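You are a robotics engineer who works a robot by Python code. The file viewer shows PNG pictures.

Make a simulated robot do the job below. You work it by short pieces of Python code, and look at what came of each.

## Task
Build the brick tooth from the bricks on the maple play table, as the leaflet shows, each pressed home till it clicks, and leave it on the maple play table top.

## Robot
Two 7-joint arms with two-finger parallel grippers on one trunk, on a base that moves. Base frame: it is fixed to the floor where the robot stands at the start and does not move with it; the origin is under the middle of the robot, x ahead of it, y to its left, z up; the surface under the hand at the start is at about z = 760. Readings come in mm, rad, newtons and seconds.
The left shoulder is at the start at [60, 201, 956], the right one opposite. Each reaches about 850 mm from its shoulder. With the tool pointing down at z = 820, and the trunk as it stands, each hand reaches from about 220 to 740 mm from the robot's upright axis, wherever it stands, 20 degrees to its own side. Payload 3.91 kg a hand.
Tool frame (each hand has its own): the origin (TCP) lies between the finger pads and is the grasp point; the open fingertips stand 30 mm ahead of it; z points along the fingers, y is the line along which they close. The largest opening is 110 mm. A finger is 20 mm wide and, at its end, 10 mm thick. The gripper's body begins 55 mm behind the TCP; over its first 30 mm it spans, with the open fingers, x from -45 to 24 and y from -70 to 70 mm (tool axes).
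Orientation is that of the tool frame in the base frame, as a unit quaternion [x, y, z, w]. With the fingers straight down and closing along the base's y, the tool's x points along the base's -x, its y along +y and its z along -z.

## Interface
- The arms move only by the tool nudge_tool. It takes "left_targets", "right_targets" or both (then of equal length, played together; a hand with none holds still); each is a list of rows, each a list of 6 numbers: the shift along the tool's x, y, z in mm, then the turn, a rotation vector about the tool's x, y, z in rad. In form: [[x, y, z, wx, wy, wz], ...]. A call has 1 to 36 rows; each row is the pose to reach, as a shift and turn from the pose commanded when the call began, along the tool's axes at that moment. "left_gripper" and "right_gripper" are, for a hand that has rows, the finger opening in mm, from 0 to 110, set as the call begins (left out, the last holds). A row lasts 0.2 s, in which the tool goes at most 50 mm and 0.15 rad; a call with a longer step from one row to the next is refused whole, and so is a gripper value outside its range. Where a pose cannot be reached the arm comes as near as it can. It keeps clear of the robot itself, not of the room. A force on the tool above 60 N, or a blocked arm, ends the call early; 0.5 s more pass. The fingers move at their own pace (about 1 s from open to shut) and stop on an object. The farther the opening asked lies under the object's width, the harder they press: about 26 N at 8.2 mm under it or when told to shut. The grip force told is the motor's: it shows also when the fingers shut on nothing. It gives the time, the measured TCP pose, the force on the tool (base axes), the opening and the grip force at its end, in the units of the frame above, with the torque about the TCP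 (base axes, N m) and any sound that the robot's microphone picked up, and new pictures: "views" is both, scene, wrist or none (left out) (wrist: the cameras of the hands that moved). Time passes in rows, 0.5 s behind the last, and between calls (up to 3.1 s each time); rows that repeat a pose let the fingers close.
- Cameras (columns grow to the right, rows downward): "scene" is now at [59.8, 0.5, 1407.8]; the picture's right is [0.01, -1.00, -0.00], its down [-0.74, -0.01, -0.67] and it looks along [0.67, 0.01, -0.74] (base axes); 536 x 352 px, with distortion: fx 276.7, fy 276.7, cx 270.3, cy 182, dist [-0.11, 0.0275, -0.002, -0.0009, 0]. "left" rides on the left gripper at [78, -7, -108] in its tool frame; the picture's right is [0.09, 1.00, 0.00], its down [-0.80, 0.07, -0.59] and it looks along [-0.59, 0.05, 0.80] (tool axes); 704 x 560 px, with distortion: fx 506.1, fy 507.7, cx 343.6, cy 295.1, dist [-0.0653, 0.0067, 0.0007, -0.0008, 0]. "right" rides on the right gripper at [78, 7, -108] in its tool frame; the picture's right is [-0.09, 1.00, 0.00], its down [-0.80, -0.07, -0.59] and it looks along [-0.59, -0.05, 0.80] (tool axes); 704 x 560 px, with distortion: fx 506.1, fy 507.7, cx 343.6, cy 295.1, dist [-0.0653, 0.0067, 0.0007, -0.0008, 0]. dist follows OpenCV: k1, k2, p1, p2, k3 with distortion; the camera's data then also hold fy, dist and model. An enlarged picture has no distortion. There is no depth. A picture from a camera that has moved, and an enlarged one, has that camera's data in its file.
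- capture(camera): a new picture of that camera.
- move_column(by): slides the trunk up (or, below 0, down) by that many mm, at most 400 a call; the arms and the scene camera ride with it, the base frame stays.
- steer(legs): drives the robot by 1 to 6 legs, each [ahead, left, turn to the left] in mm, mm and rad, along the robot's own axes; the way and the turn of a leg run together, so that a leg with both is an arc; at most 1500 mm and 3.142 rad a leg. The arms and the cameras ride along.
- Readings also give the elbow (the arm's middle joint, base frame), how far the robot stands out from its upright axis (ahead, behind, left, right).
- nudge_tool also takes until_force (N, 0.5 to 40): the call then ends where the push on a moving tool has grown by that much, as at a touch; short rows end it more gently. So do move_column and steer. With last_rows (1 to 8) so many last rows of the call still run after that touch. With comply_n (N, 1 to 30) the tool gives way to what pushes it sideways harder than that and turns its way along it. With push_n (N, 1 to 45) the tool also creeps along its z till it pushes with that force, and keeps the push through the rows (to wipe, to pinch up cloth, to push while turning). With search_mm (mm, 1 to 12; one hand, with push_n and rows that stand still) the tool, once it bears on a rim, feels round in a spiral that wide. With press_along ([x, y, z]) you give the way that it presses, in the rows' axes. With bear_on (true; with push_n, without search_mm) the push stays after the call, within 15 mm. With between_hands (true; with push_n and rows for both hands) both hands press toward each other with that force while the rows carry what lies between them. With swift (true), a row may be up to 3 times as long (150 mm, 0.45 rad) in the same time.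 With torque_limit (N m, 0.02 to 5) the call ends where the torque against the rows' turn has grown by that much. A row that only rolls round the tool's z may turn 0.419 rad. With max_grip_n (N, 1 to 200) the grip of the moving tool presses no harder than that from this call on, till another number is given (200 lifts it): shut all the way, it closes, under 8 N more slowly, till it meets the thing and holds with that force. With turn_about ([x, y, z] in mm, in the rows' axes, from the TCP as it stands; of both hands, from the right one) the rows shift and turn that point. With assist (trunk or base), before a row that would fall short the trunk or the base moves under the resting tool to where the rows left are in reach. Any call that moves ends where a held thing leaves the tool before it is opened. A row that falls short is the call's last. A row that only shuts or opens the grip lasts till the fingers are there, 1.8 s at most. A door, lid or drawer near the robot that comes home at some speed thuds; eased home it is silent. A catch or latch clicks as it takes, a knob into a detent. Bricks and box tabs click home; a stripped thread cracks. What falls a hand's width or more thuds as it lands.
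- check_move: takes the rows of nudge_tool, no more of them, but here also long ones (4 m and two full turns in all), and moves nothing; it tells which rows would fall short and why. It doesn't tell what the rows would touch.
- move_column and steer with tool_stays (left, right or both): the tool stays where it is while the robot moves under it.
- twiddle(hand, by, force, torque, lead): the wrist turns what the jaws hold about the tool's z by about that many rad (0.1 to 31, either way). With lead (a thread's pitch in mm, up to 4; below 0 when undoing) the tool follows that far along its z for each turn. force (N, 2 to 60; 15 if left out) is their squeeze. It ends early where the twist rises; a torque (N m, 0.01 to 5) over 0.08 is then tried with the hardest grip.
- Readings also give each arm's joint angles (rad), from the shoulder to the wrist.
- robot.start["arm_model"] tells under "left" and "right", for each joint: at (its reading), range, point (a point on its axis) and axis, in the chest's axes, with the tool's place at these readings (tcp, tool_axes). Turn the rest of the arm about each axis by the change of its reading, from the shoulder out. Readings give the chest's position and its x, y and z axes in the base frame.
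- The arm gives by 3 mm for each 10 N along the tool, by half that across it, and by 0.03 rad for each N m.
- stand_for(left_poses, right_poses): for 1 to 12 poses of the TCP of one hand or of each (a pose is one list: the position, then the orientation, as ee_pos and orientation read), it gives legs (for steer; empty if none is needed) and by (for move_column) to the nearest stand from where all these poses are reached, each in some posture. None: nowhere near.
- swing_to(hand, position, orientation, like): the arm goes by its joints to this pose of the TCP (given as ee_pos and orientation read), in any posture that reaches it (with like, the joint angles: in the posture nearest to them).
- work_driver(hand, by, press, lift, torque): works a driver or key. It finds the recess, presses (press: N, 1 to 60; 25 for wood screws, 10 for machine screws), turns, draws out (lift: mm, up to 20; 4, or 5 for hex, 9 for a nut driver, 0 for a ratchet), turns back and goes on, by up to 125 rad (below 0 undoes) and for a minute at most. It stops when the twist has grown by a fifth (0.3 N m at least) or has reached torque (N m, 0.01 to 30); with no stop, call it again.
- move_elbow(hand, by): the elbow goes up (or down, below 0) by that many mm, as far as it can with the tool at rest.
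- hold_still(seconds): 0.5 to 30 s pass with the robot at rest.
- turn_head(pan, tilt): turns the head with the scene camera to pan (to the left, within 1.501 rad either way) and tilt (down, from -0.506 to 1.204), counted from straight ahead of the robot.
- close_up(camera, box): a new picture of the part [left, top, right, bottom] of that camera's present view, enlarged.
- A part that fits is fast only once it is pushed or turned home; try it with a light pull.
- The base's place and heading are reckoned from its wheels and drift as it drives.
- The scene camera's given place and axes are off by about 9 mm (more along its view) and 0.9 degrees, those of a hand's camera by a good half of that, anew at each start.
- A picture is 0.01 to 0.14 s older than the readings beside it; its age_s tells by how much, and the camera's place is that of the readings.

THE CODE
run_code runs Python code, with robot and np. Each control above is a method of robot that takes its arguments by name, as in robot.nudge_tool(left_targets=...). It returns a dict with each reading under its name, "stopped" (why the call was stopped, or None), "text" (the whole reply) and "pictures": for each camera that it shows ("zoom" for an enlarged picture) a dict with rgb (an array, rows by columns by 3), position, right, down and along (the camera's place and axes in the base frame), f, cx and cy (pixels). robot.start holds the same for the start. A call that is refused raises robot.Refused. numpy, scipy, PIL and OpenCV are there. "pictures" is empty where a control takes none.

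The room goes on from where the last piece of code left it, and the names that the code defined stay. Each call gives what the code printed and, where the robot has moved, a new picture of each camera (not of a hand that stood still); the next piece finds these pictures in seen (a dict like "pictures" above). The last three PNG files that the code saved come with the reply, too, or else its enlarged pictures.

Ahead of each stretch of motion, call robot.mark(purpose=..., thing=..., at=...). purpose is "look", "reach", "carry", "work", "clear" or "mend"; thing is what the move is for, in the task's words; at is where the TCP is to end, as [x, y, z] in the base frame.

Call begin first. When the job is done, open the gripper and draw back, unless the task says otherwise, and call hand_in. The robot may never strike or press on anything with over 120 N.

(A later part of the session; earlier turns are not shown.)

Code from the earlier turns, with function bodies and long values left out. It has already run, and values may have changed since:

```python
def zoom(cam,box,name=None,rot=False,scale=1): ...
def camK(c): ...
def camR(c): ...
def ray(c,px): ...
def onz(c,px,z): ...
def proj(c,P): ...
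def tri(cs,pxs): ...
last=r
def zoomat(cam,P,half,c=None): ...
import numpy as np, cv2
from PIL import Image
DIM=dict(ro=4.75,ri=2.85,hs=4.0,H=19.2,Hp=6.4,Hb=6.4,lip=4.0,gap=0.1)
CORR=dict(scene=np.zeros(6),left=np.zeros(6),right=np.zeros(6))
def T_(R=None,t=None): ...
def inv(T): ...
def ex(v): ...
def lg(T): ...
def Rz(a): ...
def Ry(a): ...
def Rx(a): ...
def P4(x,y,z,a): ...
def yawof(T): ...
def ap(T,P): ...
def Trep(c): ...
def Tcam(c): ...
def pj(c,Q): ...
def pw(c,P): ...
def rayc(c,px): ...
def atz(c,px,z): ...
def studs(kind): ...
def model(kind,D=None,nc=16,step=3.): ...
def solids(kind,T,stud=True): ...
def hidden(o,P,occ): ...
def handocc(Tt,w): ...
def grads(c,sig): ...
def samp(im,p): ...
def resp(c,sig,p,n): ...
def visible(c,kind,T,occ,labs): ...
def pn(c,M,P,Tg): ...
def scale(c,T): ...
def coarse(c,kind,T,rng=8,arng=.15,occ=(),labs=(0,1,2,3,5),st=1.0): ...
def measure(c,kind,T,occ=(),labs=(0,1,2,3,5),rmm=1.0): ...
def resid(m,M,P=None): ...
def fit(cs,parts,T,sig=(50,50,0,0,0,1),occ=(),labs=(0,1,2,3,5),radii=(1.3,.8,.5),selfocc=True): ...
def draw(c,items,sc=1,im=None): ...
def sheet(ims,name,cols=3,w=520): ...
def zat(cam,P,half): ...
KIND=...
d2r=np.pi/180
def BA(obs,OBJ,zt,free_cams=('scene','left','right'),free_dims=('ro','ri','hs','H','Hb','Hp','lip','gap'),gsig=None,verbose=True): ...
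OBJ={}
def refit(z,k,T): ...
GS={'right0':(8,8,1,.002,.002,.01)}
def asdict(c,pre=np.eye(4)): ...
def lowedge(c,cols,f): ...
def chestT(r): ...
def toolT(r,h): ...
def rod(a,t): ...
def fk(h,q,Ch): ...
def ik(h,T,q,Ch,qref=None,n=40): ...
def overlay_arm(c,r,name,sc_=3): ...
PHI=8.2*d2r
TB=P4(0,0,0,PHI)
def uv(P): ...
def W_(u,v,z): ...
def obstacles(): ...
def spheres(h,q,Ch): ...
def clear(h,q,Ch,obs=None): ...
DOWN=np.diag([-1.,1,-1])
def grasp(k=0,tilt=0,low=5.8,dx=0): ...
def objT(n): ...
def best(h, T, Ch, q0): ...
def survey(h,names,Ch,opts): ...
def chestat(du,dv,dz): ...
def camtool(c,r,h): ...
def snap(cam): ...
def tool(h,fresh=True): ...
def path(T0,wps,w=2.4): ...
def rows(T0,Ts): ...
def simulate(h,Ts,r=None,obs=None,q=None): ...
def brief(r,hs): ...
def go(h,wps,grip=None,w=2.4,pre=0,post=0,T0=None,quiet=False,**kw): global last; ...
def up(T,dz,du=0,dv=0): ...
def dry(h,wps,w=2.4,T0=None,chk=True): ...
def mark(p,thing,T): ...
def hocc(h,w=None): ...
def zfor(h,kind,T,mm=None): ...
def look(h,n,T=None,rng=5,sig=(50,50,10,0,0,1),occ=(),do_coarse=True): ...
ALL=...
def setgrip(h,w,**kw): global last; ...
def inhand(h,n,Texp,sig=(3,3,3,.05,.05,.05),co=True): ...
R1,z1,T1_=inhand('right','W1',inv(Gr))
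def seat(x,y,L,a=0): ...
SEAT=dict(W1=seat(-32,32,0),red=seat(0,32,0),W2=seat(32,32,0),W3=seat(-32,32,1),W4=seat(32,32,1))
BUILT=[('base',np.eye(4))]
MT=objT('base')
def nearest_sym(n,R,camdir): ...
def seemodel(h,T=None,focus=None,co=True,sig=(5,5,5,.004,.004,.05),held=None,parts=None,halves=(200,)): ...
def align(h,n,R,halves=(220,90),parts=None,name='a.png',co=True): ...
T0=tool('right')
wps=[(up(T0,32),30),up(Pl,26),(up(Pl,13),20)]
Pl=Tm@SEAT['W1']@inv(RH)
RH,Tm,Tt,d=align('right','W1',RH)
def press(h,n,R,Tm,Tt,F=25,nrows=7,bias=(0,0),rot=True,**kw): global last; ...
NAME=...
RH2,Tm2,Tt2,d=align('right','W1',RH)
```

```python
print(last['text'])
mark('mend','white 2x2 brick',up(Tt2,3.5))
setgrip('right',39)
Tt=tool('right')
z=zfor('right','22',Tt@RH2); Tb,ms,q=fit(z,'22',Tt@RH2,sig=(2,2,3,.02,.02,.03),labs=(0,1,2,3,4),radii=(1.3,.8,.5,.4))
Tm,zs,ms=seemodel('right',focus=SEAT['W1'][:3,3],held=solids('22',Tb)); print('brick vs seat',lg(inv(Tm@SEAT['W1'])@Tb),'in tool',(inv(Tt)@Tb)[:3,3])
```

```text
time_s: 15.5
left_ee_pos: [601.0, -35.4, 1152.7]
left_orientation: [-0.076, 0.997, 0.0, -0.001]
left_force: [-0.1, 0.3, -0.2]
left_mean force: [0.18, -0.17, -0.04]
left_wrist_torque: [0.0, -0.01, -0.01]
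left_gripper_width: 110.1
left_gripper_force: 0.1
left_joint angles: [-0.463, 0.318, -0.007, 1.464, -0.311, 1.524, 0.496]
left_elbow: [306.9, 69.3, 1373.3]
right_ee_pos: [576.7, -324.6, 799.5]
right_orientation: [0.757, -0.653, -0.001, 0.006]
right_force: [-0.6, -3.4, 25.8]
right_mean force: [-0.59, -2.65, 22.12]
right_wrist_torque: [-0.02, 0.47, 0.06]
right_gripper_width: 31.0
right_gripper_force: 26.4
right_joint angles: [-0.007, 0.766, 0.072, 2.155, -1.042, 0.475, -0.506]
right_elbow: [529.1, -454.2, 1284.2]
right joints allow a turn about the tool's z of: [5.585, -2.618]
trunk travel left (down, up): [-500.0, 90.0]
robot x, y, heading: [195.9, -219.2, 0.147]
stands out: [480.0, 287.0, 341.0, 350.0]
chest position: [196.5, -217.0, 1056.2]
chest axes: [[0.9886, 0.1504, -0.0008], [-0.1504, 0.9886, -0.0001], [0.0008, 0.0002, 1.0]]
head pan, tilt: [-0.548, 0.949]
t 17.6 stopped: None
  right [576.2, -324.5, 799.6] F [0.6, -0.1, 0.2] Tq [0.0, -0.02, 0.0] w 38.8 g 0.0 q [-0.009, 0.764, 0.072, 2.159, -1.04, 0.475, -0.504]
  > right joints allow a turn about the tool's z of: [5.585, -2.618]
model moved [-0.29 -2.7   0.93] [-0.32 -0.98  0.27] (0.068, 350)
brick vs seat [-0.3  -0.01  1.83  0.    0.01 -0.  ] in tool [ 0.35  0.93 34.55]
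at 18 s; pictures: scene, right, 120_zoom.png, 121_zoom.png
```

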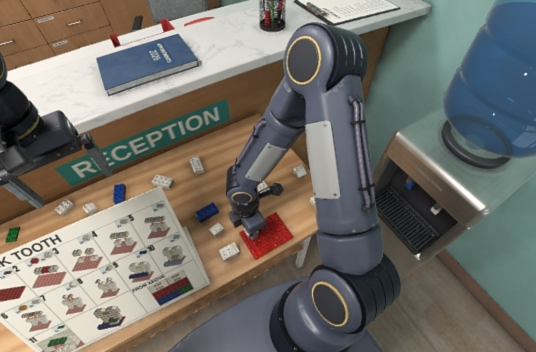

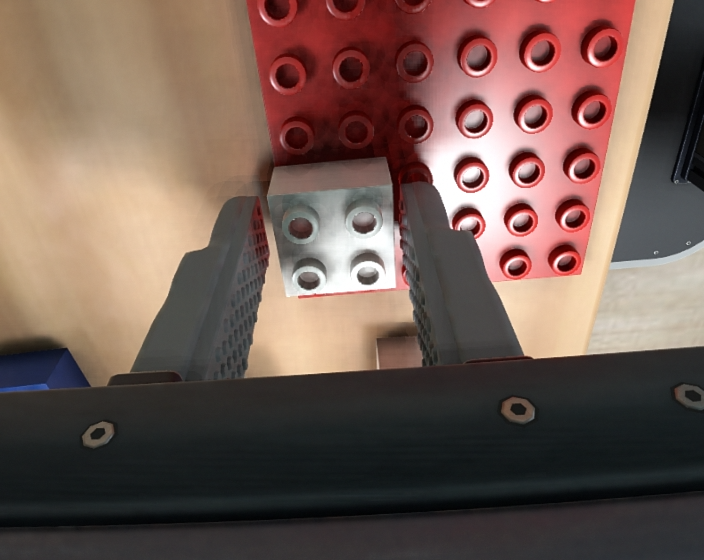

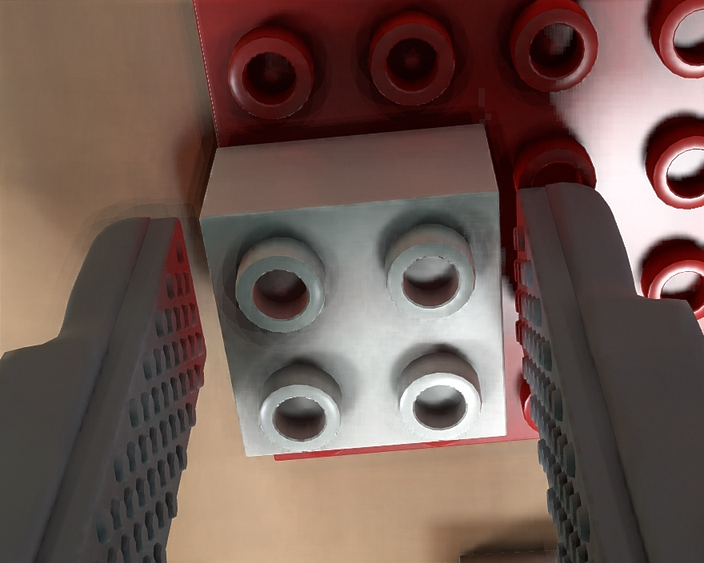

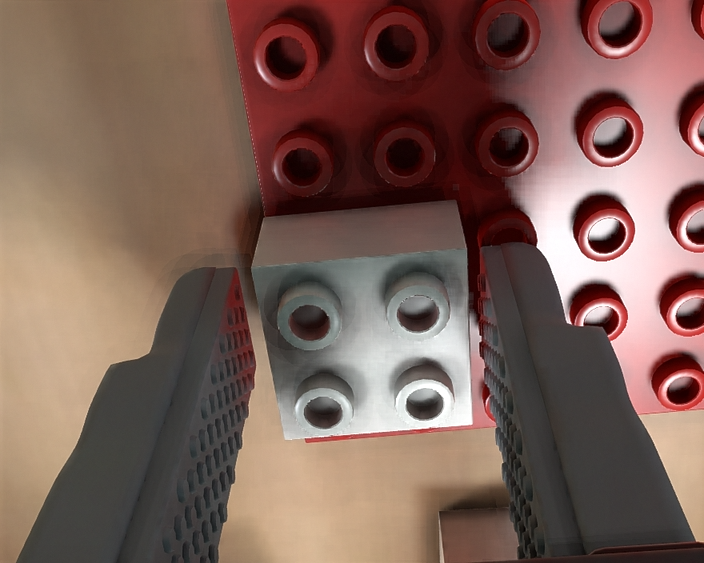

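```python
last=robot.nudge_tool(right_targets=[[0.3,0.45,-4,0,0,0]]); brief(last,['right'])
setgrip('right',0)
RH=RH.copy(); RH[2,3]+=4; RH[0,3]-=.1
RH,_,_=inhand('right','W1',RH); print(RH[:3,3])
mark('work','white 2x2 brick',up(tool('right'),-1.5))
last=robot.nudge_tool(right_targets=[[0]*6]*6,push_n=25); brief(last,['right'])
MT=Tm
RH2,Tm2,Tt2,d=align('right','W1',RH)
```

```text
t 18.1 stopped: None
  right [575.2, -324.6, 799.8] F [0.0, -0.5, 9.6] Tq [0.05, 0.2, -0.03] w 38.8 g 0.0 q [-0.012, 0.763, 0.063, 2.166, -1.054, 0.459, -0.496]
  > right joints allow a turn about the tool's z of: [5.585, -2.618]
t 18.9 stopped: None
  right [575.1, -324.6, 799.8] F [-1.1, 0.3, 9.0] Tq [0.0, 0.26, -0.02] w 30.7 g 26.4 q [-0.014, 0.761, 0.063, 2.166, -1.054, 0.461, -0.492]
  > right joints allow a turn about the tool's z of: [5.585, -2.618]
in hand W1 off [-0.1  -0.04  4.1 ] [-0.02 -0.08  0.57] (0.049, 171)
[ 0.38 -0.06 34.61]
t 20.3 stopped: None
  right [575.1, -324.6, 799.7] F [0.3, -2.2, 25.3] Tq [-0.03, 0.42, -0.04] w 30.7 g 26.2 q [-0.01, 0.764, 0.066, 2.162, -1.049, 0.466, -0.499]
  > right joints allow a turn about the tool's z of: [5.585, -2.793]
in hand W1 off [0.02 0.01 0.04] [ 0.05 -0.   -0.07] (0.058, 171)
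model moved [-1.16  1.03 -1.44] [0.12 0.68 0.33] (0.067, 534)
brick vs seat (mm) [-0.21  0.1   1.54] deg [-0.44  0.11 -0.15]
at 20 s; pictures: scene, right, a.png
```

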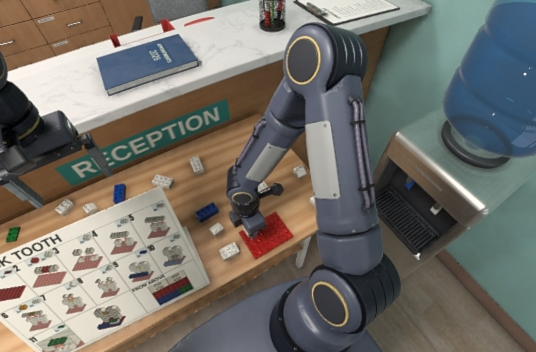

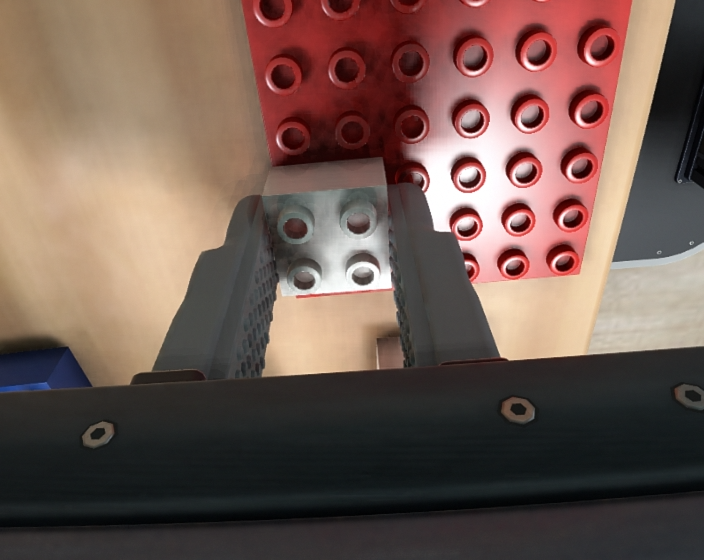

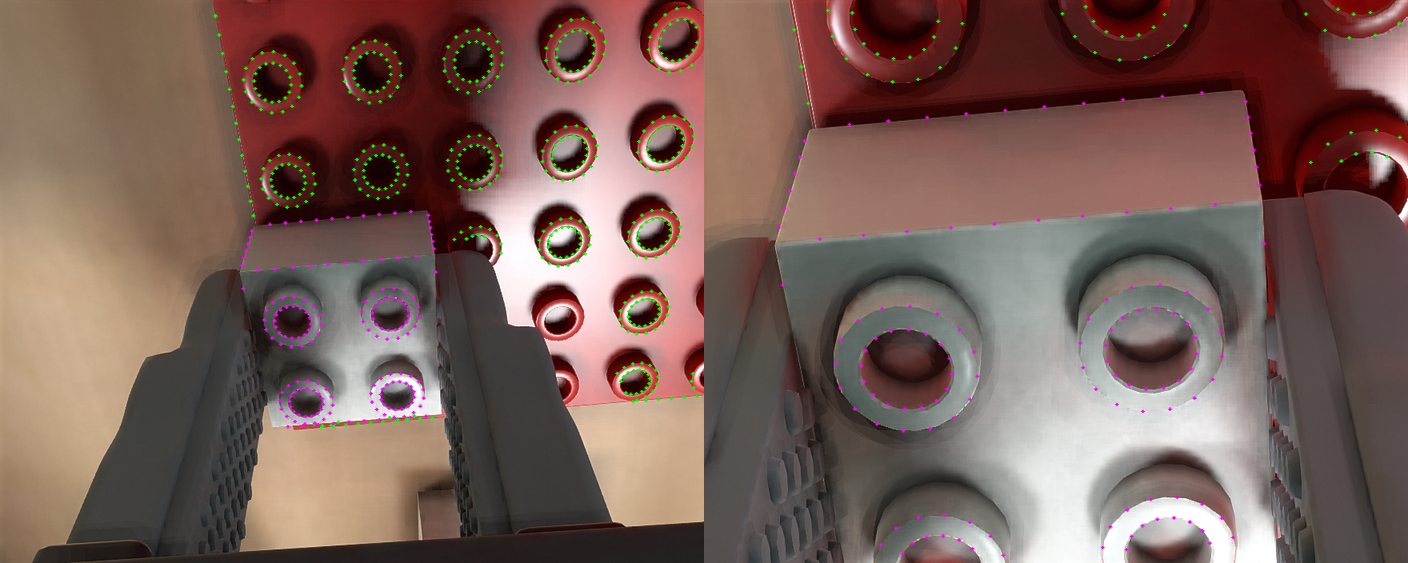

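```python
MT=Tm2
mark('mend','white 2x2 brick',up(Tt2,4))
setgrip('right',39)
last=robot.nudge_tool(right_targets=[[0,0,-7,0,0,0],[0,0,-11,0,0,0]]); brief(last,['right'])
RHx=RH.copy(); RHx[2,3]+=4
Rn,zb,Tb=inhand('right','W1',RHx); print(Rn[:3,3])
Tm,zs,ms=seemodel('right',focus=SEAT['W1'][:3,3],held=solids('22',Tb)); print('brick vs seat',lg(inv(Tm@SEAT['W1'])@Tb))
```

```text
t 22.0 stopped: None
  right [574.8, -324.2, 799.9] F [-0.6, -0.1, -0.3] Tq [-0.01, -0.01, 0.0] w 39.0 g 0.0 q [-0.012, 0.763, 0.068, 2.164, -1.047, 0.466, -0.497]
  > right joints allow a turn about the tool's z of: [5.585, -2.618]
t 22.9 stopped: None
  right [576.0, -326.0, 803.6] F [-0.7, -0.4, 0.3] Tq [0.02, 0.02, 0.02] w 39.0 g 0.1 q [-0.016, 0.75, 0.068, 2.168, -1.045, 0.471, -0.497]
  > right joints allow a turn about the tool's z of: [5.585, -2.618]
in hand W1 off [-0.27 -0.32  0.54] [-0.43  0.33 -0.14] (0.048, 191)
[ 0.11  0.26 38.07]
model moved [1.37 1.16 1.93] [ 0.21  0.02 -0.11] (0.062, 418)
brick vs seat [-0.28  0.03  1.29 -0.01  0.   -0.  ]
at 23 s; pictures: scene, right, 138_zoom.png, 139_zoom.png
```

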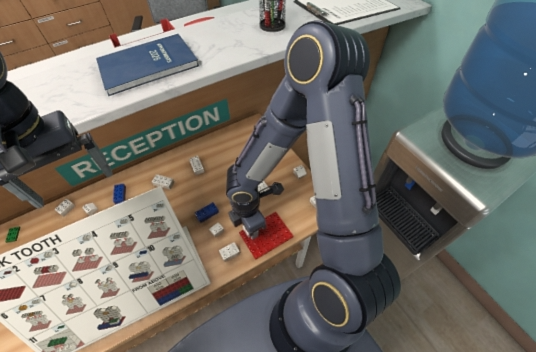

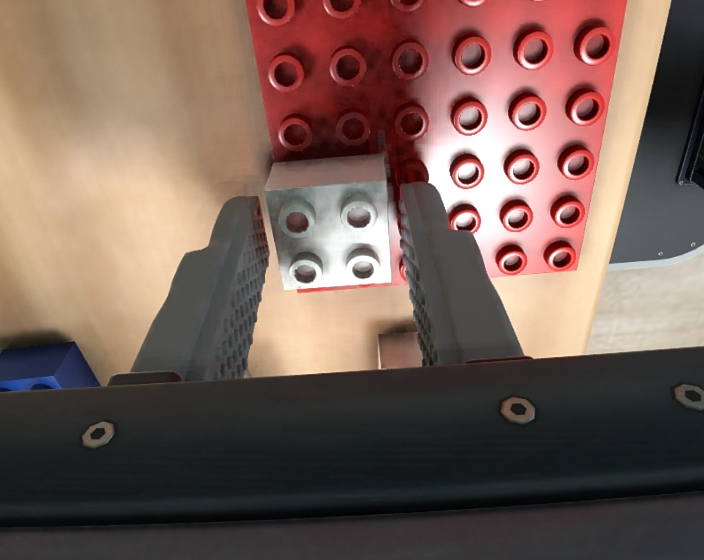

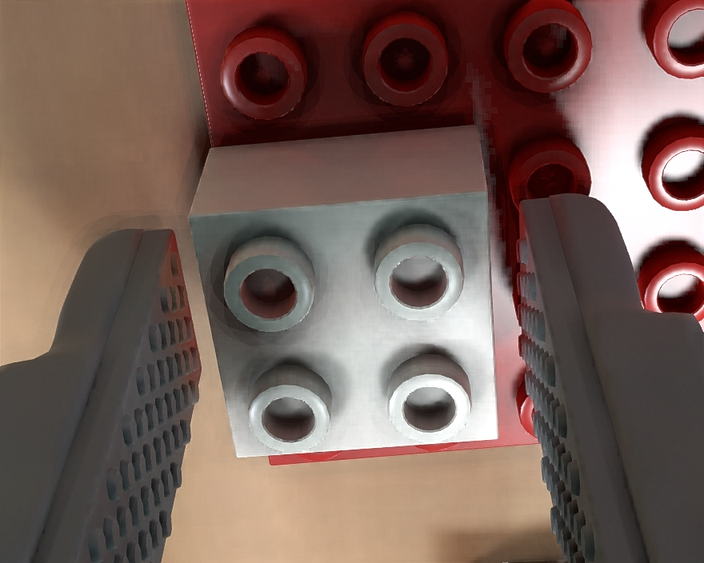

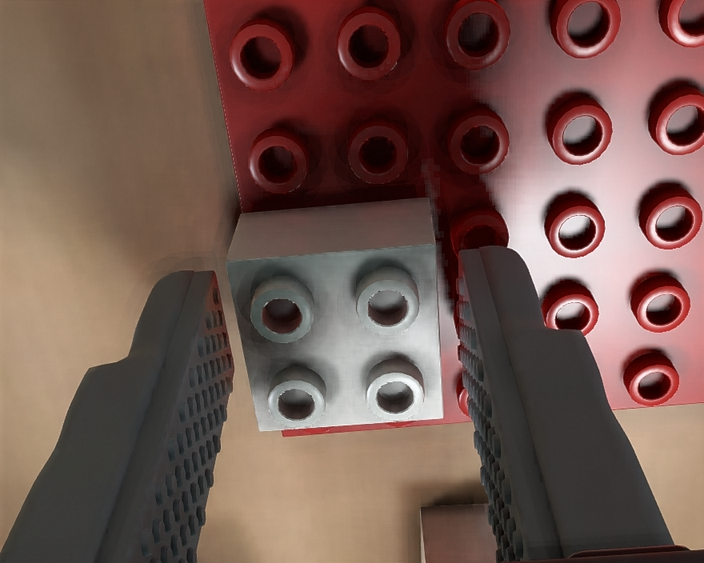

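```python
MT=Tm
mark('work','white 2x2 brick',up(tool('right'),-1.5))
setgrip('right',0)
last=robot.nudge_tool(right_targets=[[0]*6]*5,push_n=25); brief(last,['right'])
RH2,Tm2,Tt2,d=align('right','W1',Rn); print(RH2[:3,3])
```

```text
t 24.0 stopped: None
  right [576.6, -325.3, 802.5] F [0.3, -1.1, 0.7] Tq [-0.01, -0.01, -0.05] w 30.4 g 25.8 q [-0.01, 0.747, 0.068, 2.171, -1.049, 0.461, -0.501]
  > right joints allow a turn about the tool's z of: [5.585, -2.618]
t 25.3 stopped: None
  right [575.2, -325.2, 802.2] F [-0.8, -4.4, 25.1] Tq [-0.02, 0.01, 0.01] w 30.7 g 25.9 q [-0.014, 0.754, 0.059, 2.169, -1.058, 0.454, -0.494]
  > right joints allow a turn about the tool's z of: [5.585, -2.618]
  > heard: click
in hand W1 off [-0.38  0.27  0.25] [ 0.4  -0.28 -0.27] (0.051, 172)
model moved [-0.69 -1.37 -1.07] [-0.17  0.14 -0.29] (0.067, 521)
brick vs seat (mm) [-0.27 -0.06 -0.01] deg [-0.11  0.17  0.01]
[-0.27 -0.02 37.83]
at 25 s; pictures: scene, right, a.png
```

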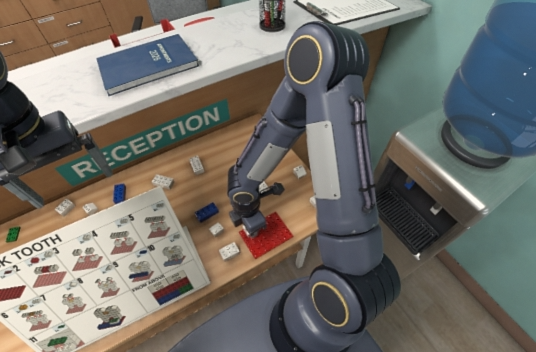

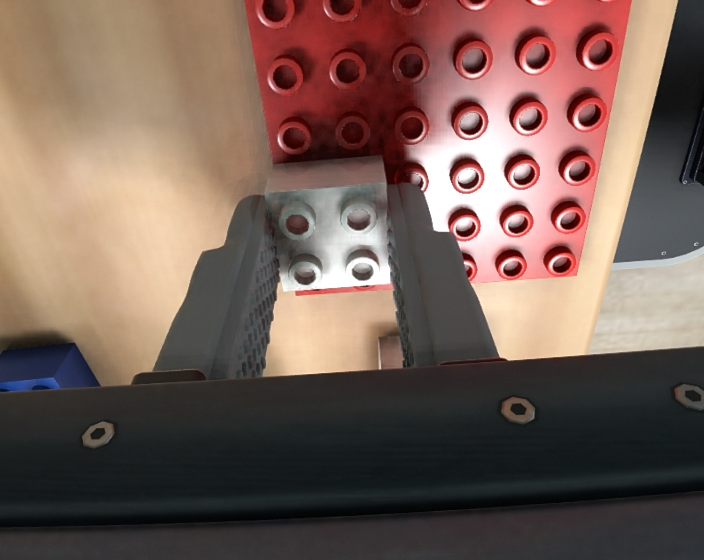

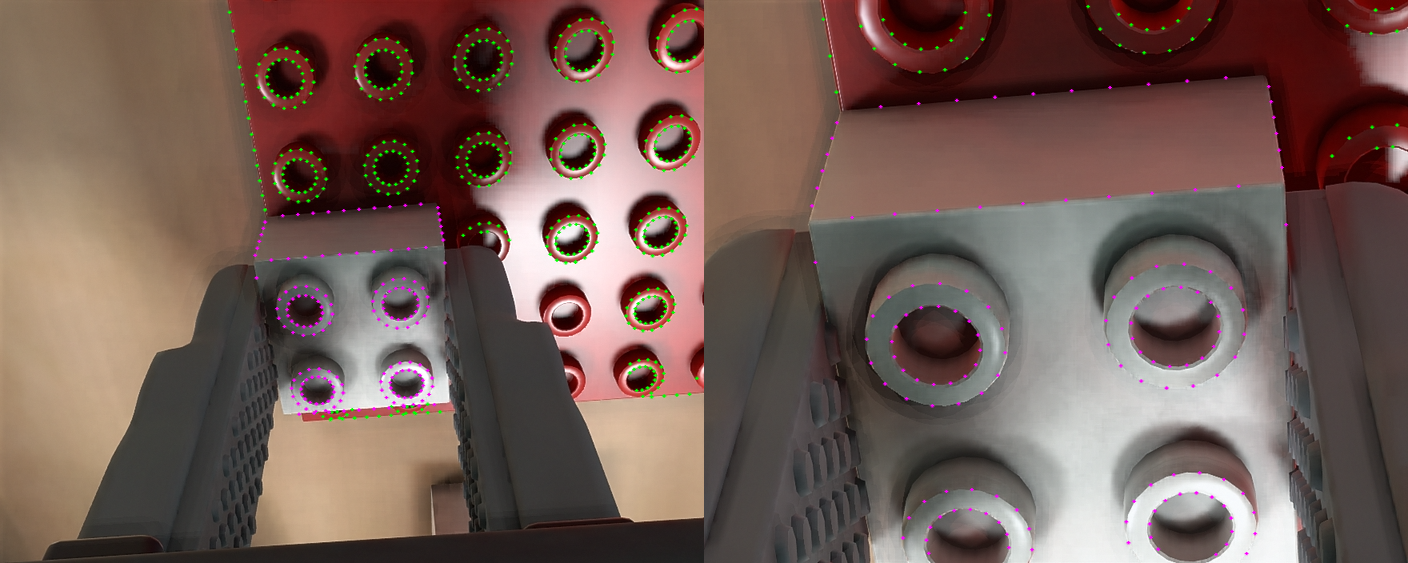

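```python
MT=Tm2; BUILT.append(('22',SEAT['W1']))
TIP=1.8
def grasp(k=0,tilt=0,low=6.3,dx=0):
    R=Rz(k*np.pi/2)@DOWN@Ry(-tilt)
    tip=Rz(k*np.pi/2)@np.array([dx,0,0])+np.array([0,0,low+10*abs(np.sin(tilt))])
    return T_(R,tip-(30+TIP)*R[:,2])
def TP(u,v,z,camdir,tilt=0):
    return TB@T_(Rz(camdir*d2r+np.pi)@DOWN@Ry(-tilt*d2r),[u,v,z])
DEEP={'left':np.zeros(3),'right':np.zeros(3)}
def aimT(h): return T_(None,DEEP[h])@tool(h)
def go2(plans,grips={},w=2.4,delay={},quiet=False,**kw):
    """plans: hand -> waypoints; rows start from the real pose, allowing for an aim left deep by a push"""
    global last
    P={};A={}
    for h,wps in plans.items():
        T0=tool(h);A[h]=T_(None,DEEP[h])@T0;P[h]=[T0]*delay.get(h,0)+path(T0,wps,w);DEEP[h]=np.zeros(3)
    n=max(len(p) for p in P.values());a={}
    for h,p in P.items():
        a[h+'_targets']=rows(A[h],p+[p[-1]]*(n-len(p)))
        if h in grips:a[h+'_gripper']=grips[h]
    last=robot.nudge_tool(**a,**kw);brief(last,list(P))
    for h,p in P.items():
        T=tool(h);e=lg(inv(p[-1])@T)
        print('  ',h,'rows',len(p),'err',e[:3],e[3:]/d2r,{k:round(v) for k,v in clear(h,np.array(last[h+'_joint angles']),chestT(last)).items() if v<70})
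def sim(h,wps,T0=None,q=None,w=2.4,r=None,obs=None):
    T0=tool(h) if T0 is None else T0
    Ts=path(T0,wps,w);c,e,qs=simulate(h,Ts,q=q,r=r,obs=obs)
    print(h,'rows',len(Ts),c,'ikerr',e,'qend',qs[-1],'min|q6|',np.abs(qs[:,5]).min().round(2),'max dq',np.abs(np.diff(qs,axis=0)).max().round(2) if len(qs)>1 else 0)
    return Ts[-1],qs[-1]
print(uv(objT('red')[:3,3]),(OBJ['red'][2]-PHI)/d2r,uv(MT[:3,3]))
for k,cd in((3,90),(1,-90)):
    Gp=objT('red')@grasp(k)
    T,q=sim('left',[TP(685,-135,1075,cd if cd>0 else 270),TP(712,-147,950,cd),up(Gp,60),Gp])
    Pl=MT@SEAT['red']@inv(nearest_sym('red',inv(grasp(k)),cd))
    T,q=sim('left',[up(Gp,50),TP(700,-390,880,cd),up(Pl,50),up(Pl,8)],T0=T,q=q)
```

```text
[ 711.97 -146.5   757.7 ] 25.710720956002763 [ 489.97 -436.21  758.03]
left rows 21 {'leaf': (28, 20), 'strut': (49, 18), 'slab': (34, 14)} ikerr 0.0 qend [-0.15  1.1   0.03  1.36 -0.52  0.81 -0.58] min|q6| 0.81 max dq 0.14
left rows 14 {'leaf': (32, 0), 'strut': (50, 0), 'slab': (59, 2)} ikerr 0.0 qend [-0.77  1.27  0.17  1.39 -0.54  0.83 -0.3 ] min|q6| 0.83 max dq 0.14
left rows 21 {'leaf': (27, 20), 'strut': (49, 18), 'slab': (35, 14)} ikerr 0.0 qend [-0.39  1.14 -0.37  1.36 -0.01  0.75  2.24] min|q6| 0.75 max dq 0.13
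left rows 14 {'leaf': (32, 0), 'strut': (50, 0), 'slab': (63, 2)} ikerr 0.0 qend [-1.01  1.27 -0.2   1.39 -0.02  0.76  2.5 ] min|q6| 0.76 max dq 0.14
at 25 s; pictures: none, as the robot has not moved
```

```python
def release(h,n,w,F=25):
    T=tool(h); mark('clear',NAME[n],up(T,40))
    setgrip(h,w); DEEP[h]=np.array([0,0,-.29*F])
release('right','W1',56)
Gred=objT('red')@grasp(3); GW2=objT('W2')@grasp(1)
Tr=tool('right')
mark('reach','red 2x2 brick',Gred)
go2({'right':[(up(Tr,45),30),up(GW2,60)],'left':[TP(685,-135,1075,90),TP(712,-147,950,90),up(Gred,60)]},{'left':56})
```

```text
t 26.5 stopped: None
  right [575.2, -325.3, 802.4] F [0.4, -0.3, -0.3] Tq [0.0, 0.0, -0.03] w 55.5 g 0.1 q [-0.014, 0.752, 0.061, 2.171, -1.054, 0.456, -0.496]
  > right joints allow a turn about the tool's z of: [5.585, -2.618]
t 31.6 stopped: None
  right [586.2, -548.9, 856.6] F [-0.5, -0.6, 0.2] Tq [-0.01, -0.02, -0.02] w 55.5 g 0.1 q [0.707, 0.389, 0.183, 2.086, -0.707, 0.592, -1.527]
  left [725.7, -42.9, 855.9] F [0.6, -0.9, 0.4] Tq [0.01, 0.03, -0.01] w 55.8 g 0.1 q [-0.178, 0.974, 0.045, 1.386, -0.483, 0.915, -0.599]
  > left joints allow a turn about the tool's z of: [2.618, -4.538]
  > right joints allow a turn about the tool's z of: [6.109, -1.745]
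   right rows 9 err [-0.02  0.48 -0.08] [0.19 0.48 0.06] {}
   left rows 20 err [-0.63 -0.56  0.68] [ 0.07 -0.09 -0.05] {'leaf': 59, 'strut': 56, 'slab': 59}
at 32 s; pictures: scene, right, left
```

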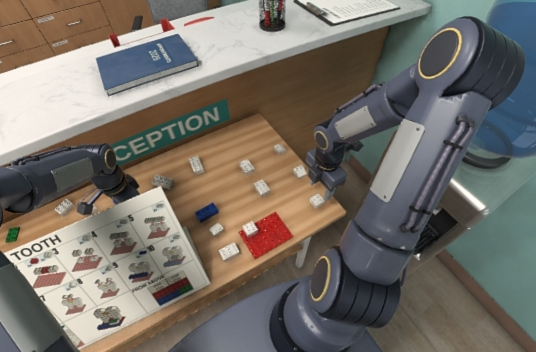

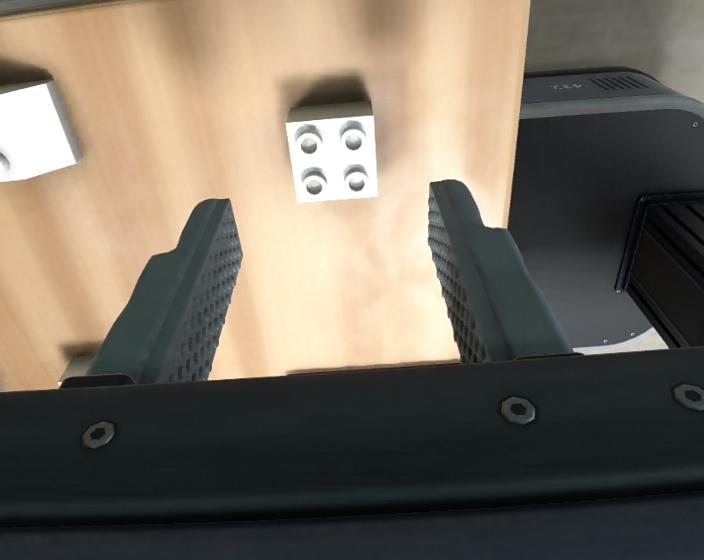

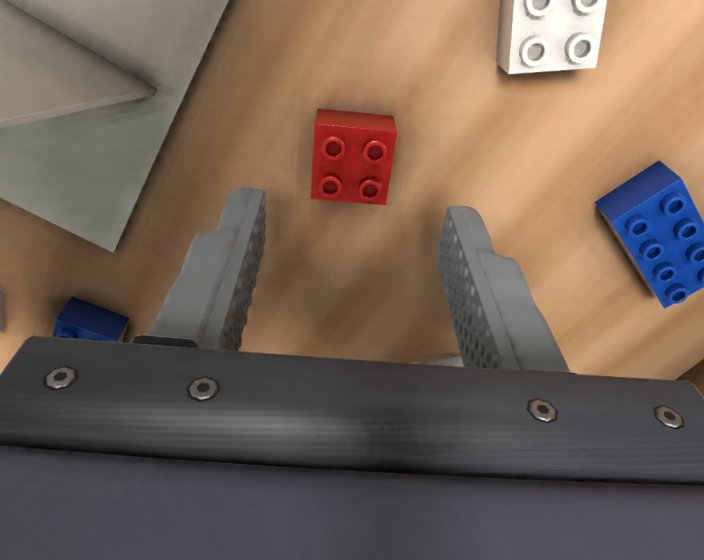

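```python
snap('left'); snap('right')
res={n:look('left',n) for n in('red','B2','W3')}
for nm,(z_,T,ms) in res.items(): ALL+=[('left4',nm,m) for m in ms]
z_,T,ms=look('right','W2'); ALL+=[('right4','W2',m) for m in ms]
OBJ0={k:v.copy() for k,v in OBJ.items()}; OBJ0['base'][2]+=np.pi
C,D,z_,O,G=BA(ALL,OBJ0,757.7,gsig=GS,free_dims=('ro','ri','hs','gap'))
sheet([draw(z,[(KIND[n],T,[],(0,255,0))]) for n,(z,T,ms) in res.items()],'a.png',3,500)
```

```text
red [725.68 -45.07 757.25] yaw 33.87 (0.048, 181) moved [ 0.09 -1.61 -0.45]
B2 [861.45  17.83 757.88] yaw -9.06 (0.046, 276) moved [ 0.2  -1.22  0.18]
W3 [746.64  40.37 757.86] yaw 44.49 (0.035, 130) moved [-0.04 -1.32  0.16]
W2 [ 586.12 -550.4   756.05] yaw 8.42 (0.148, 108) moved [ 0.32 -1.41 -1.65]
scene [-4.32  5.72 -2.04] [-0.47  0.08  0.7 ] +- [1.24 1.14 1.06] [0.12 0.13 0.14]
left [-2.34  2.05 -3.89] [-0.46 -0.3  -0.24] +- [0.34 0.3  0.43] [0.09 0.1  0.09]
right [2.5  2.85 9.95] [0.03 0.33 0.08] +- [0.31 0.27 0.37] [0.08 0.09 0.09]
{'ro': 4.61, 'ri': 2.95, 'hs': 4.13, 'H': 19.2, 'Hp': 6.4, 'Hb': 6.4, 'lip': 6.8, 'gap': 0.26} z 757.78 +- 0.51 cost 359.0 10917
  left2 [-0.39  0.4  -0.77] [0.09 0.08 0.03]
  left4 [ 0.16  0.97 -0.19] [-0.05  0.03 -0.02]
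  right2 [ 0.36 -1.29 -0.16] [-0.07  0.01  0.01]
  right3 [ 0.07 -0.95  0.3 ] [-0.02 -0.02  0.  ]
  right4 [-0.15  0.8   0.87] [ 0.06  0.02 -0.  ]
  scene2 [-0.03  0.06 -0.02] [ 0.01  0.   -0.01]
at 32 s; pictures: a.png
```

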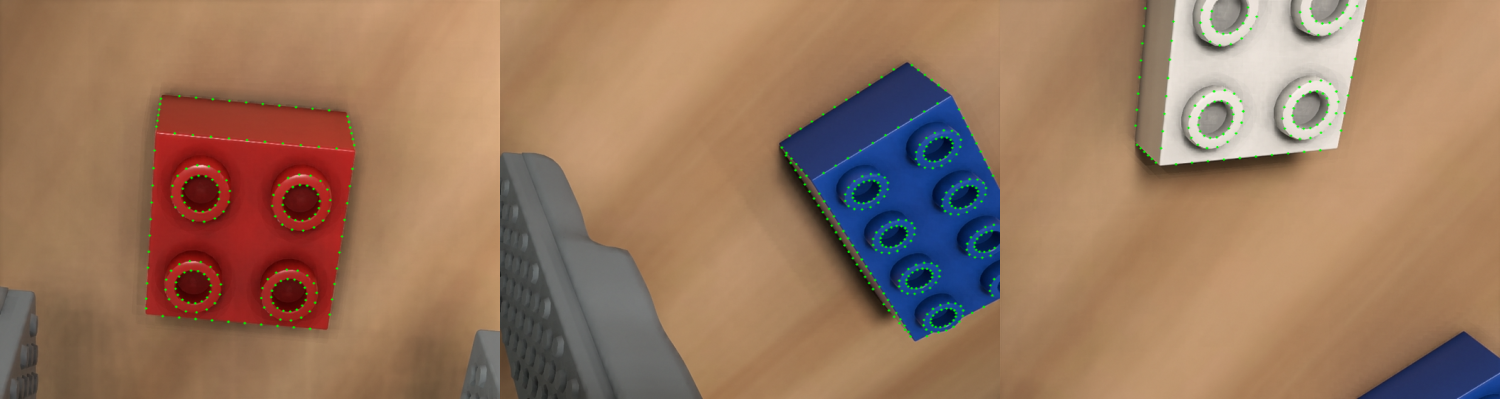

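```python
CORR.update({k:v.copy() for k,v in C.items()}); DIM.update(gap=.25,hs=4.13,ro=4.61)
OBJ.update({k:v for k,v in O.items() if k!='base'})
def pick(h,n,Gr,rng=3,zmin=None,T=None,dz=0):
    snap(h); z,T,ms=look(h,n,rng=rng,T=T)
    if len(ms[0]['P'])<60: raise Exception('poor view')
    Gp=T@Gr; mark('reach',NAME[n],Gp)
    go2({h:[(Gp,30)]},w=2)
    R0,z0,T0_=inhand(h,n,inv(Gr),sig=(3,3,3,.005,.005,.05))
    d=lg(Gr@R0)
    if np.abs(d[:2]).max()>3 or abs(d[2])>1.8 or abs(d[5])>.04:
        Image.fromarray(draw(z0,[(KIND[n],T0_,[],(0,255,0))])).save('a.png'); raise Exception('check before gripping')
    setgrip(h,0)
    R1,z1,T1_=inhand(h,n,R0,sig=(1,1,1,.01,.01,.03),co=False)
    print('in tool',R1[:3,3])
    return R1
RL=pick('left','red',grasp(3,0,6.8))
RL=nearest_sym('red',RL,90)
Pl=MT@SEAT['red']@inv(RL)
T0=tool('left')
wps=[(up(T0,45),30),TP(700,-385,870,90),up(Pl,45,0,-3),(up(Pl,24,0,-3),20)]
sim('left',wps)
```

```text
red [725.56 -44.98 757.63] yaw 33.88 (0.03, 181) moved [ 0.04 -0.89 -0.07]
t 32.9 stopped: None
  left [725.1, -43.9, 795.8] F [0.0, 0.0, 0.6] Tq [0.0, -0.06, 0.0] w 55.8 g 0.1 q [-0.155, 1.091, 0.019, 1.374, -0.51, 0.805, -0.583]
  > left joints allow a turn about the tool's z of: [2.793, -4.538]
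   left rows 4 err [ 1.77  0.41 -0.86] [ 0.16 -0.08 -0.08] {'leaf': 28, 'strut': 48}
in hand red off [ 0.27 -0.96  0.16] [-0.07 -0.05 -0.17] (0.04, 191)
t 33.9 stopped: None
  left [725.0, -44.1, 796.0] F [0.8, 0.4, 2.1] Tq [0.02, -0.02, -0.01] w 30.6 g 25.7 q [-0.157, 1.091, 0.019, 1.372, -0.508, 0.806, -0.583]
  > left joints allow a turn about the tool's z of: [2.793, -4.538]
in hand red off [-0.1  -0.06 -0.16] [-0.14 -0.17  0.07] (0.039, 172)
in tool [-1.01  0.17 38.59]
left rows 15 {'leaf': (32, 0), 'strut': (49, 0), 'slab': (60, 2)} ikerr 0.0 qend [-0.77  1.24  0.17  1.4  -0.52  0.86 -0.31] min|q6| 0.82 max dq 0.12
at 34 s; pictures: scene, left, 168_zoom.png, 173_zoom.png, 176_zoom.png
```

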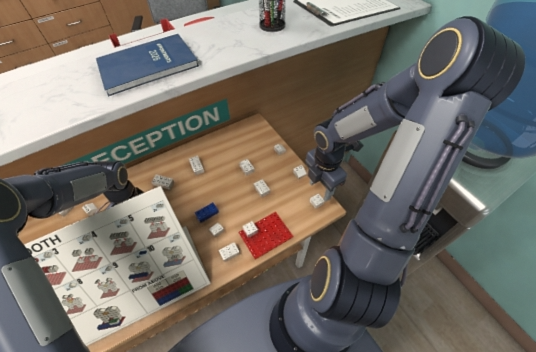

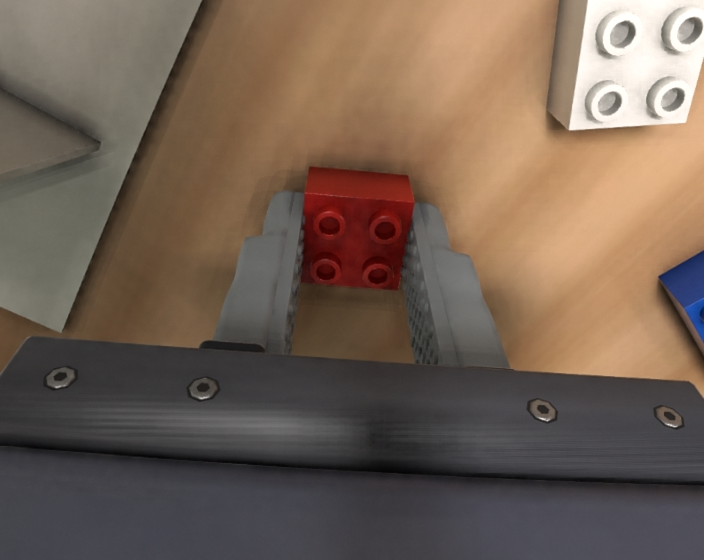

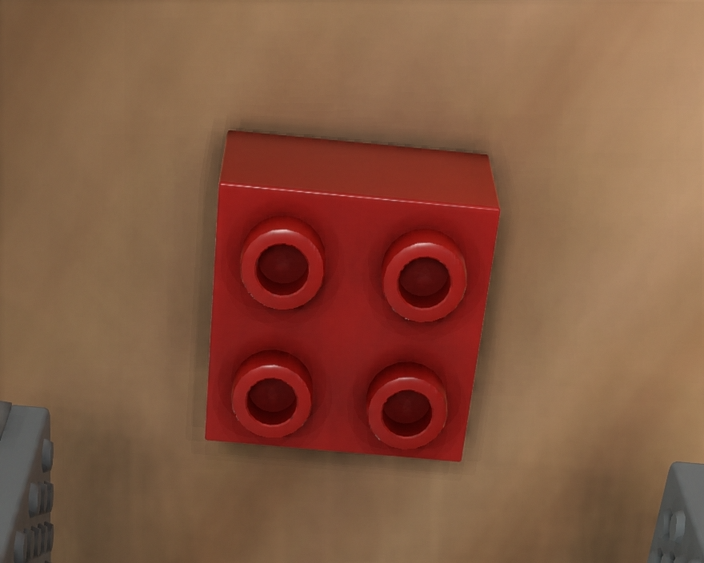

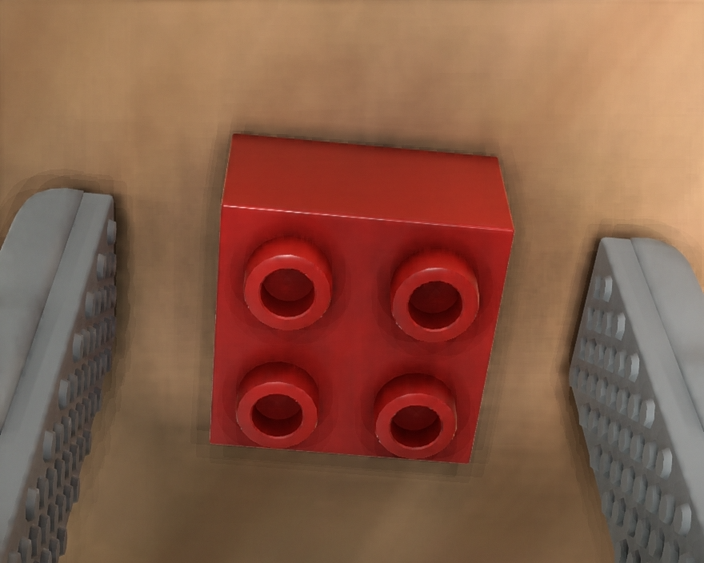

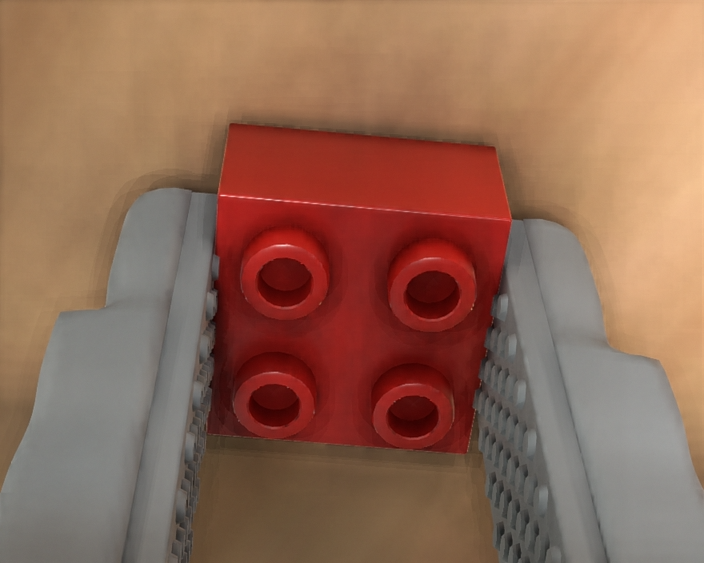

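```python
def hover(n,R,dz,ox=0,oy=0,Tm=None): return (MT if Tm is None else Tm)@P4(ox,oy,dz,0)@SEAT[n]@inv(R)
mark('carry',NAME['red'],Pl)
go2({'left':[(up(T0,45),30),TP(700,-385,870,90),hover('red',RL,42,6),(hover('red',RL,12,6),20)]})
RL,Tm,Tt,d=align('left','red',RL)
```

```text
t 37.3 stopped: None
  left [579.5, -360.4, 812.9] F [0.4, 0.2, 0.4] Tq [-0.01, -0.01, 0.01] w 30.6 g 25.9 q [-0.791, 1.267, 0.15, 1.393, -0.517, 0.833, -0.304]
  > left joints allow a turn about the tool's z of: [2.967, -4.189]
   left rows 15 err [-1.74 -0.18  2.7 ] [-0.4   0.27 -0.02] {}
in hand red off [-0.03 -0.14  0.13] [-0.32 -0.09 -0.1 ] (0.035, 172)
model moved [ 2.24  2.71 -0.45] [0.03 0.4  0.11] (0.14, 873)
brick vs seat (mm) [ 5.23 -2.77  9.9 ] deg [ 0.05 -0.23 -0.19]
at 37 s; pictures: scene, left, a.png
```

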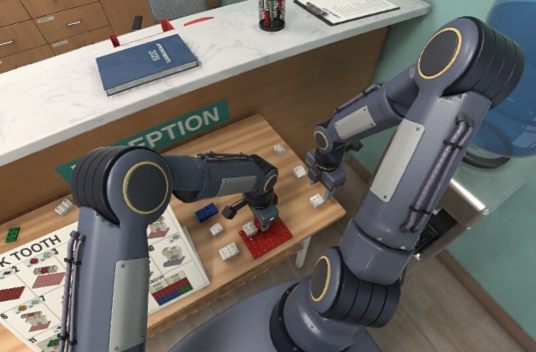

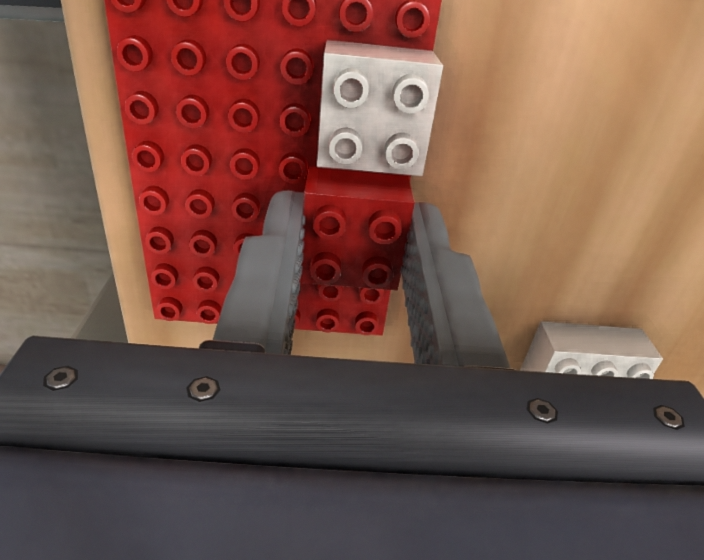

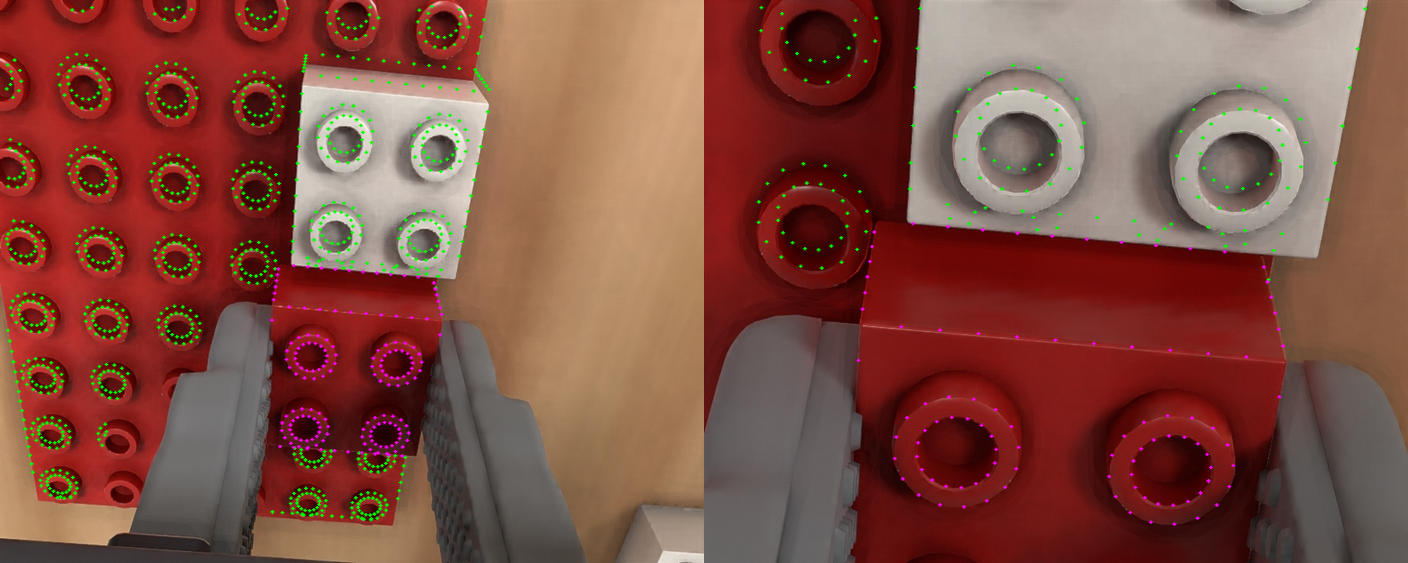

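```python
def coarse2(c,parts,T,rng=6,zr=(-3,-1.5,0,1.5,3),ar=(-.015,0,.015),st=.75,n=350):
    Ps=[];Tgs=[]
    for i,(k,Tr) in enumerate(parts):
        oc=list(c.get('occ',[]))
        for j,(k2,T2) in enumerate(parts):
            if j!=i and k2!='base': oc+=[(a,np.array(b)-[.6,.6,.1],np.array(d)+[.6,.6,.1]) for a,b,d in solids(k2,T@T2,False)]
        idx,P,Tg,lab=visible(c,k,T@Tr,oc,(0,1,2,5)); Ps.append(ap(Tr,P[idx])); Tgs.append(Tg[idx]@Tr[:3,:3].T)
    P=np.vstack(Ps);Tg=np.vstack(Tgs)
    if len(P)>n: i=np.random.RandomState(0).choice(len(P),n,replace=False);P=P[i];Tg=Tg[i]
    Ci=inv(Tcam(c));s=c['f']/np.median(ap(Ci@T,P)[:,2]);sig=max(.8,.4*st*s)
    g=np.arange(-rng,rng+.01,st);out=[]
    for a in ar:
        Ta=T@P4(0,0,0,a);M=Ci@Ta;p,nn=pn(c,M,P,Tg)
        for z in zr:
            G=np.array([(x,y,z) for x in g for y in g]);Q=ap(M,P)[None]+(G@M[:3,:3].T)[:,None]
            pp=pj(c,Q.reshape(-1,3)).reshape(len(G),len(P),2)
            r=np.sqrt(resp(c,sig,pp,np.broadcast_to(nn,pp.shape))).mean(1);k=r.argmax();out.append((r[k],Ta@P4(*G[k],0)))
    out.sort(key=lambda t:-t[0]);return out
def seemodel(h,T=None,focus=None,co=True,sig=(5,5,5,.003,.003,.05),held=None,parts=None,halves=(200,),rng=6):
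    T=MT if T is None else T; occ=hocc(h)+(held or [])
    T=P4(*T[:3,3],yawof(T))
    zs=[]
    for hf in halves:
        z=zat(h,ap(T,focus if focus is not None else [0,0,6]),hf); z['occ']=occ; zs.append(z)
    parts=parts or BUILT
    if co: T=coarse2(zs[0],parts,T,rng)[0][1]
    T,ms,q=fit(zs,parts,T,sig=sig,radii=(1.,.7,.5,.4))
    d=lg(inv(MT)@T); print('model moved',d[:3],d[3:]/d2r,q)
    if q[0]>.1: print('   POOR FIT')
    global FITQ; FITQ=q[0]
    return T,zs,ms
RL,Tm,Tt,d=align('left','red',RL)
```

```text
in hand red off [-0.01 -0.03  0.03] [-0.07 -0.02 -0.05] (0.037, 172)
model moved [ 4.11  2.74 -0.5 ] [0.08 0.16 0.09] (0.058, 1150)
brick vs seat (mm) [ 3.41 -2.81  9.93] deg [-0.07 -0.   -0.21]
at 37 s; pictures: a.png
```

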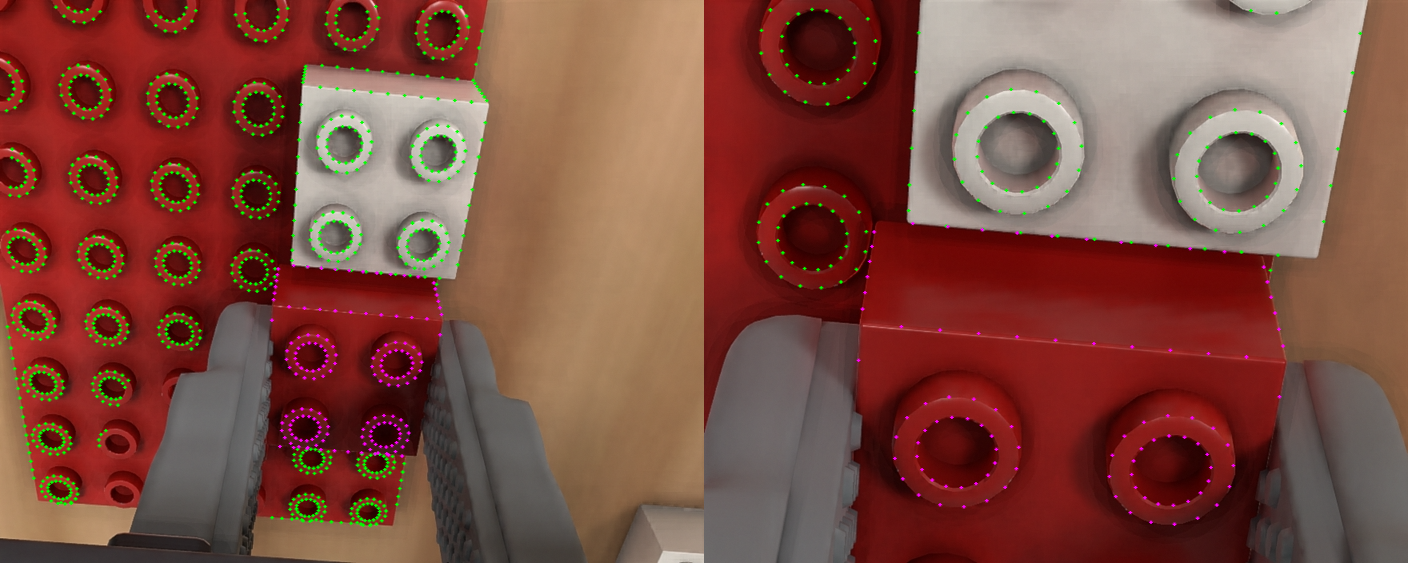

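```python
MTH={'right':MT.copy(),'left':Tm.copy()}
def settle(h,n,R,Tm,Tt,ox=0.,oy=0.,dz=5.6):
    global last,MT
    Tg=hover(n,R,dz,ox,oy,Tm); mark('carry',NAME[n],hover(n,R,0,0,0,Tm))
    last=robot.nudge_tool(**{h+'_targets':rows(Tt,path(Tt,[(Tg,10)],1.5))}); brief(last,[h])
    MT=Tm; return align(h,n,R)
RL,Tm,Tt,d=settle('left','red',RL,Tm,Tt,.3)
if FITQ<.1 and np.abs(d[:2]).max()<1.2:
    press('left','red',RL,Tm,Tt,nrows=6,bias=(.1,0),rot=False)
    MT=Tm; RL,Tm,Tt,d=align('left','red',RL,name='b.png')
```

```text
t 38.0 stopped: None
  left [582.1, -357.4, 807.5] F [0.3, 0.3, -0.4] Tq [0.0, -0.03, -0.03] w 30.6 g 26.4 q [-0.78, 1.274, 0.145, 1.393, -0.52, 0.822, -0.311]
  > left joints allow a turn about the tool's z of: [2.967, -4.189]
in hand red off [ 0.29  0.03 -0.36] [-0.01 -0.15 -0.  ] (0.058, 167)
model moved [-0.89 -2.07  0.12] [ 0.04 -0.04 -0.09] (0.052, 876)
brick vs seat (mm) [0.83 0.76 4.35] deg [-0.06 -0.2  -0.22]
t 39.4 stopped: None
  left [580.6, -359.2, 802.4] F [-1.7, 4.0, 24.9] Tq [0.0, 0.13, -0.02] w 30.6 g 25.7 q [-0.778, 1.288, 0.143, 1.384, -0.524, 0.813, -0.311]
  > left joints allow a turn about the tool's z of: [2.967, -4.189]
  > heard: click
in hand red off [-0.39  0.01  0.5 ] [0.01 0.23 0.05] (0.038, 165)
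model moved [-0.14  2.08  1.  ] [ 0.06  0.02 -0.09] (0.054, 868)
brick vs seat (mm) [ 0.23 -0.   -0.04] deg [ 0.01 -0.16 -0.17]
at 39 s; pictures: scene, left, a.png, b.png
```

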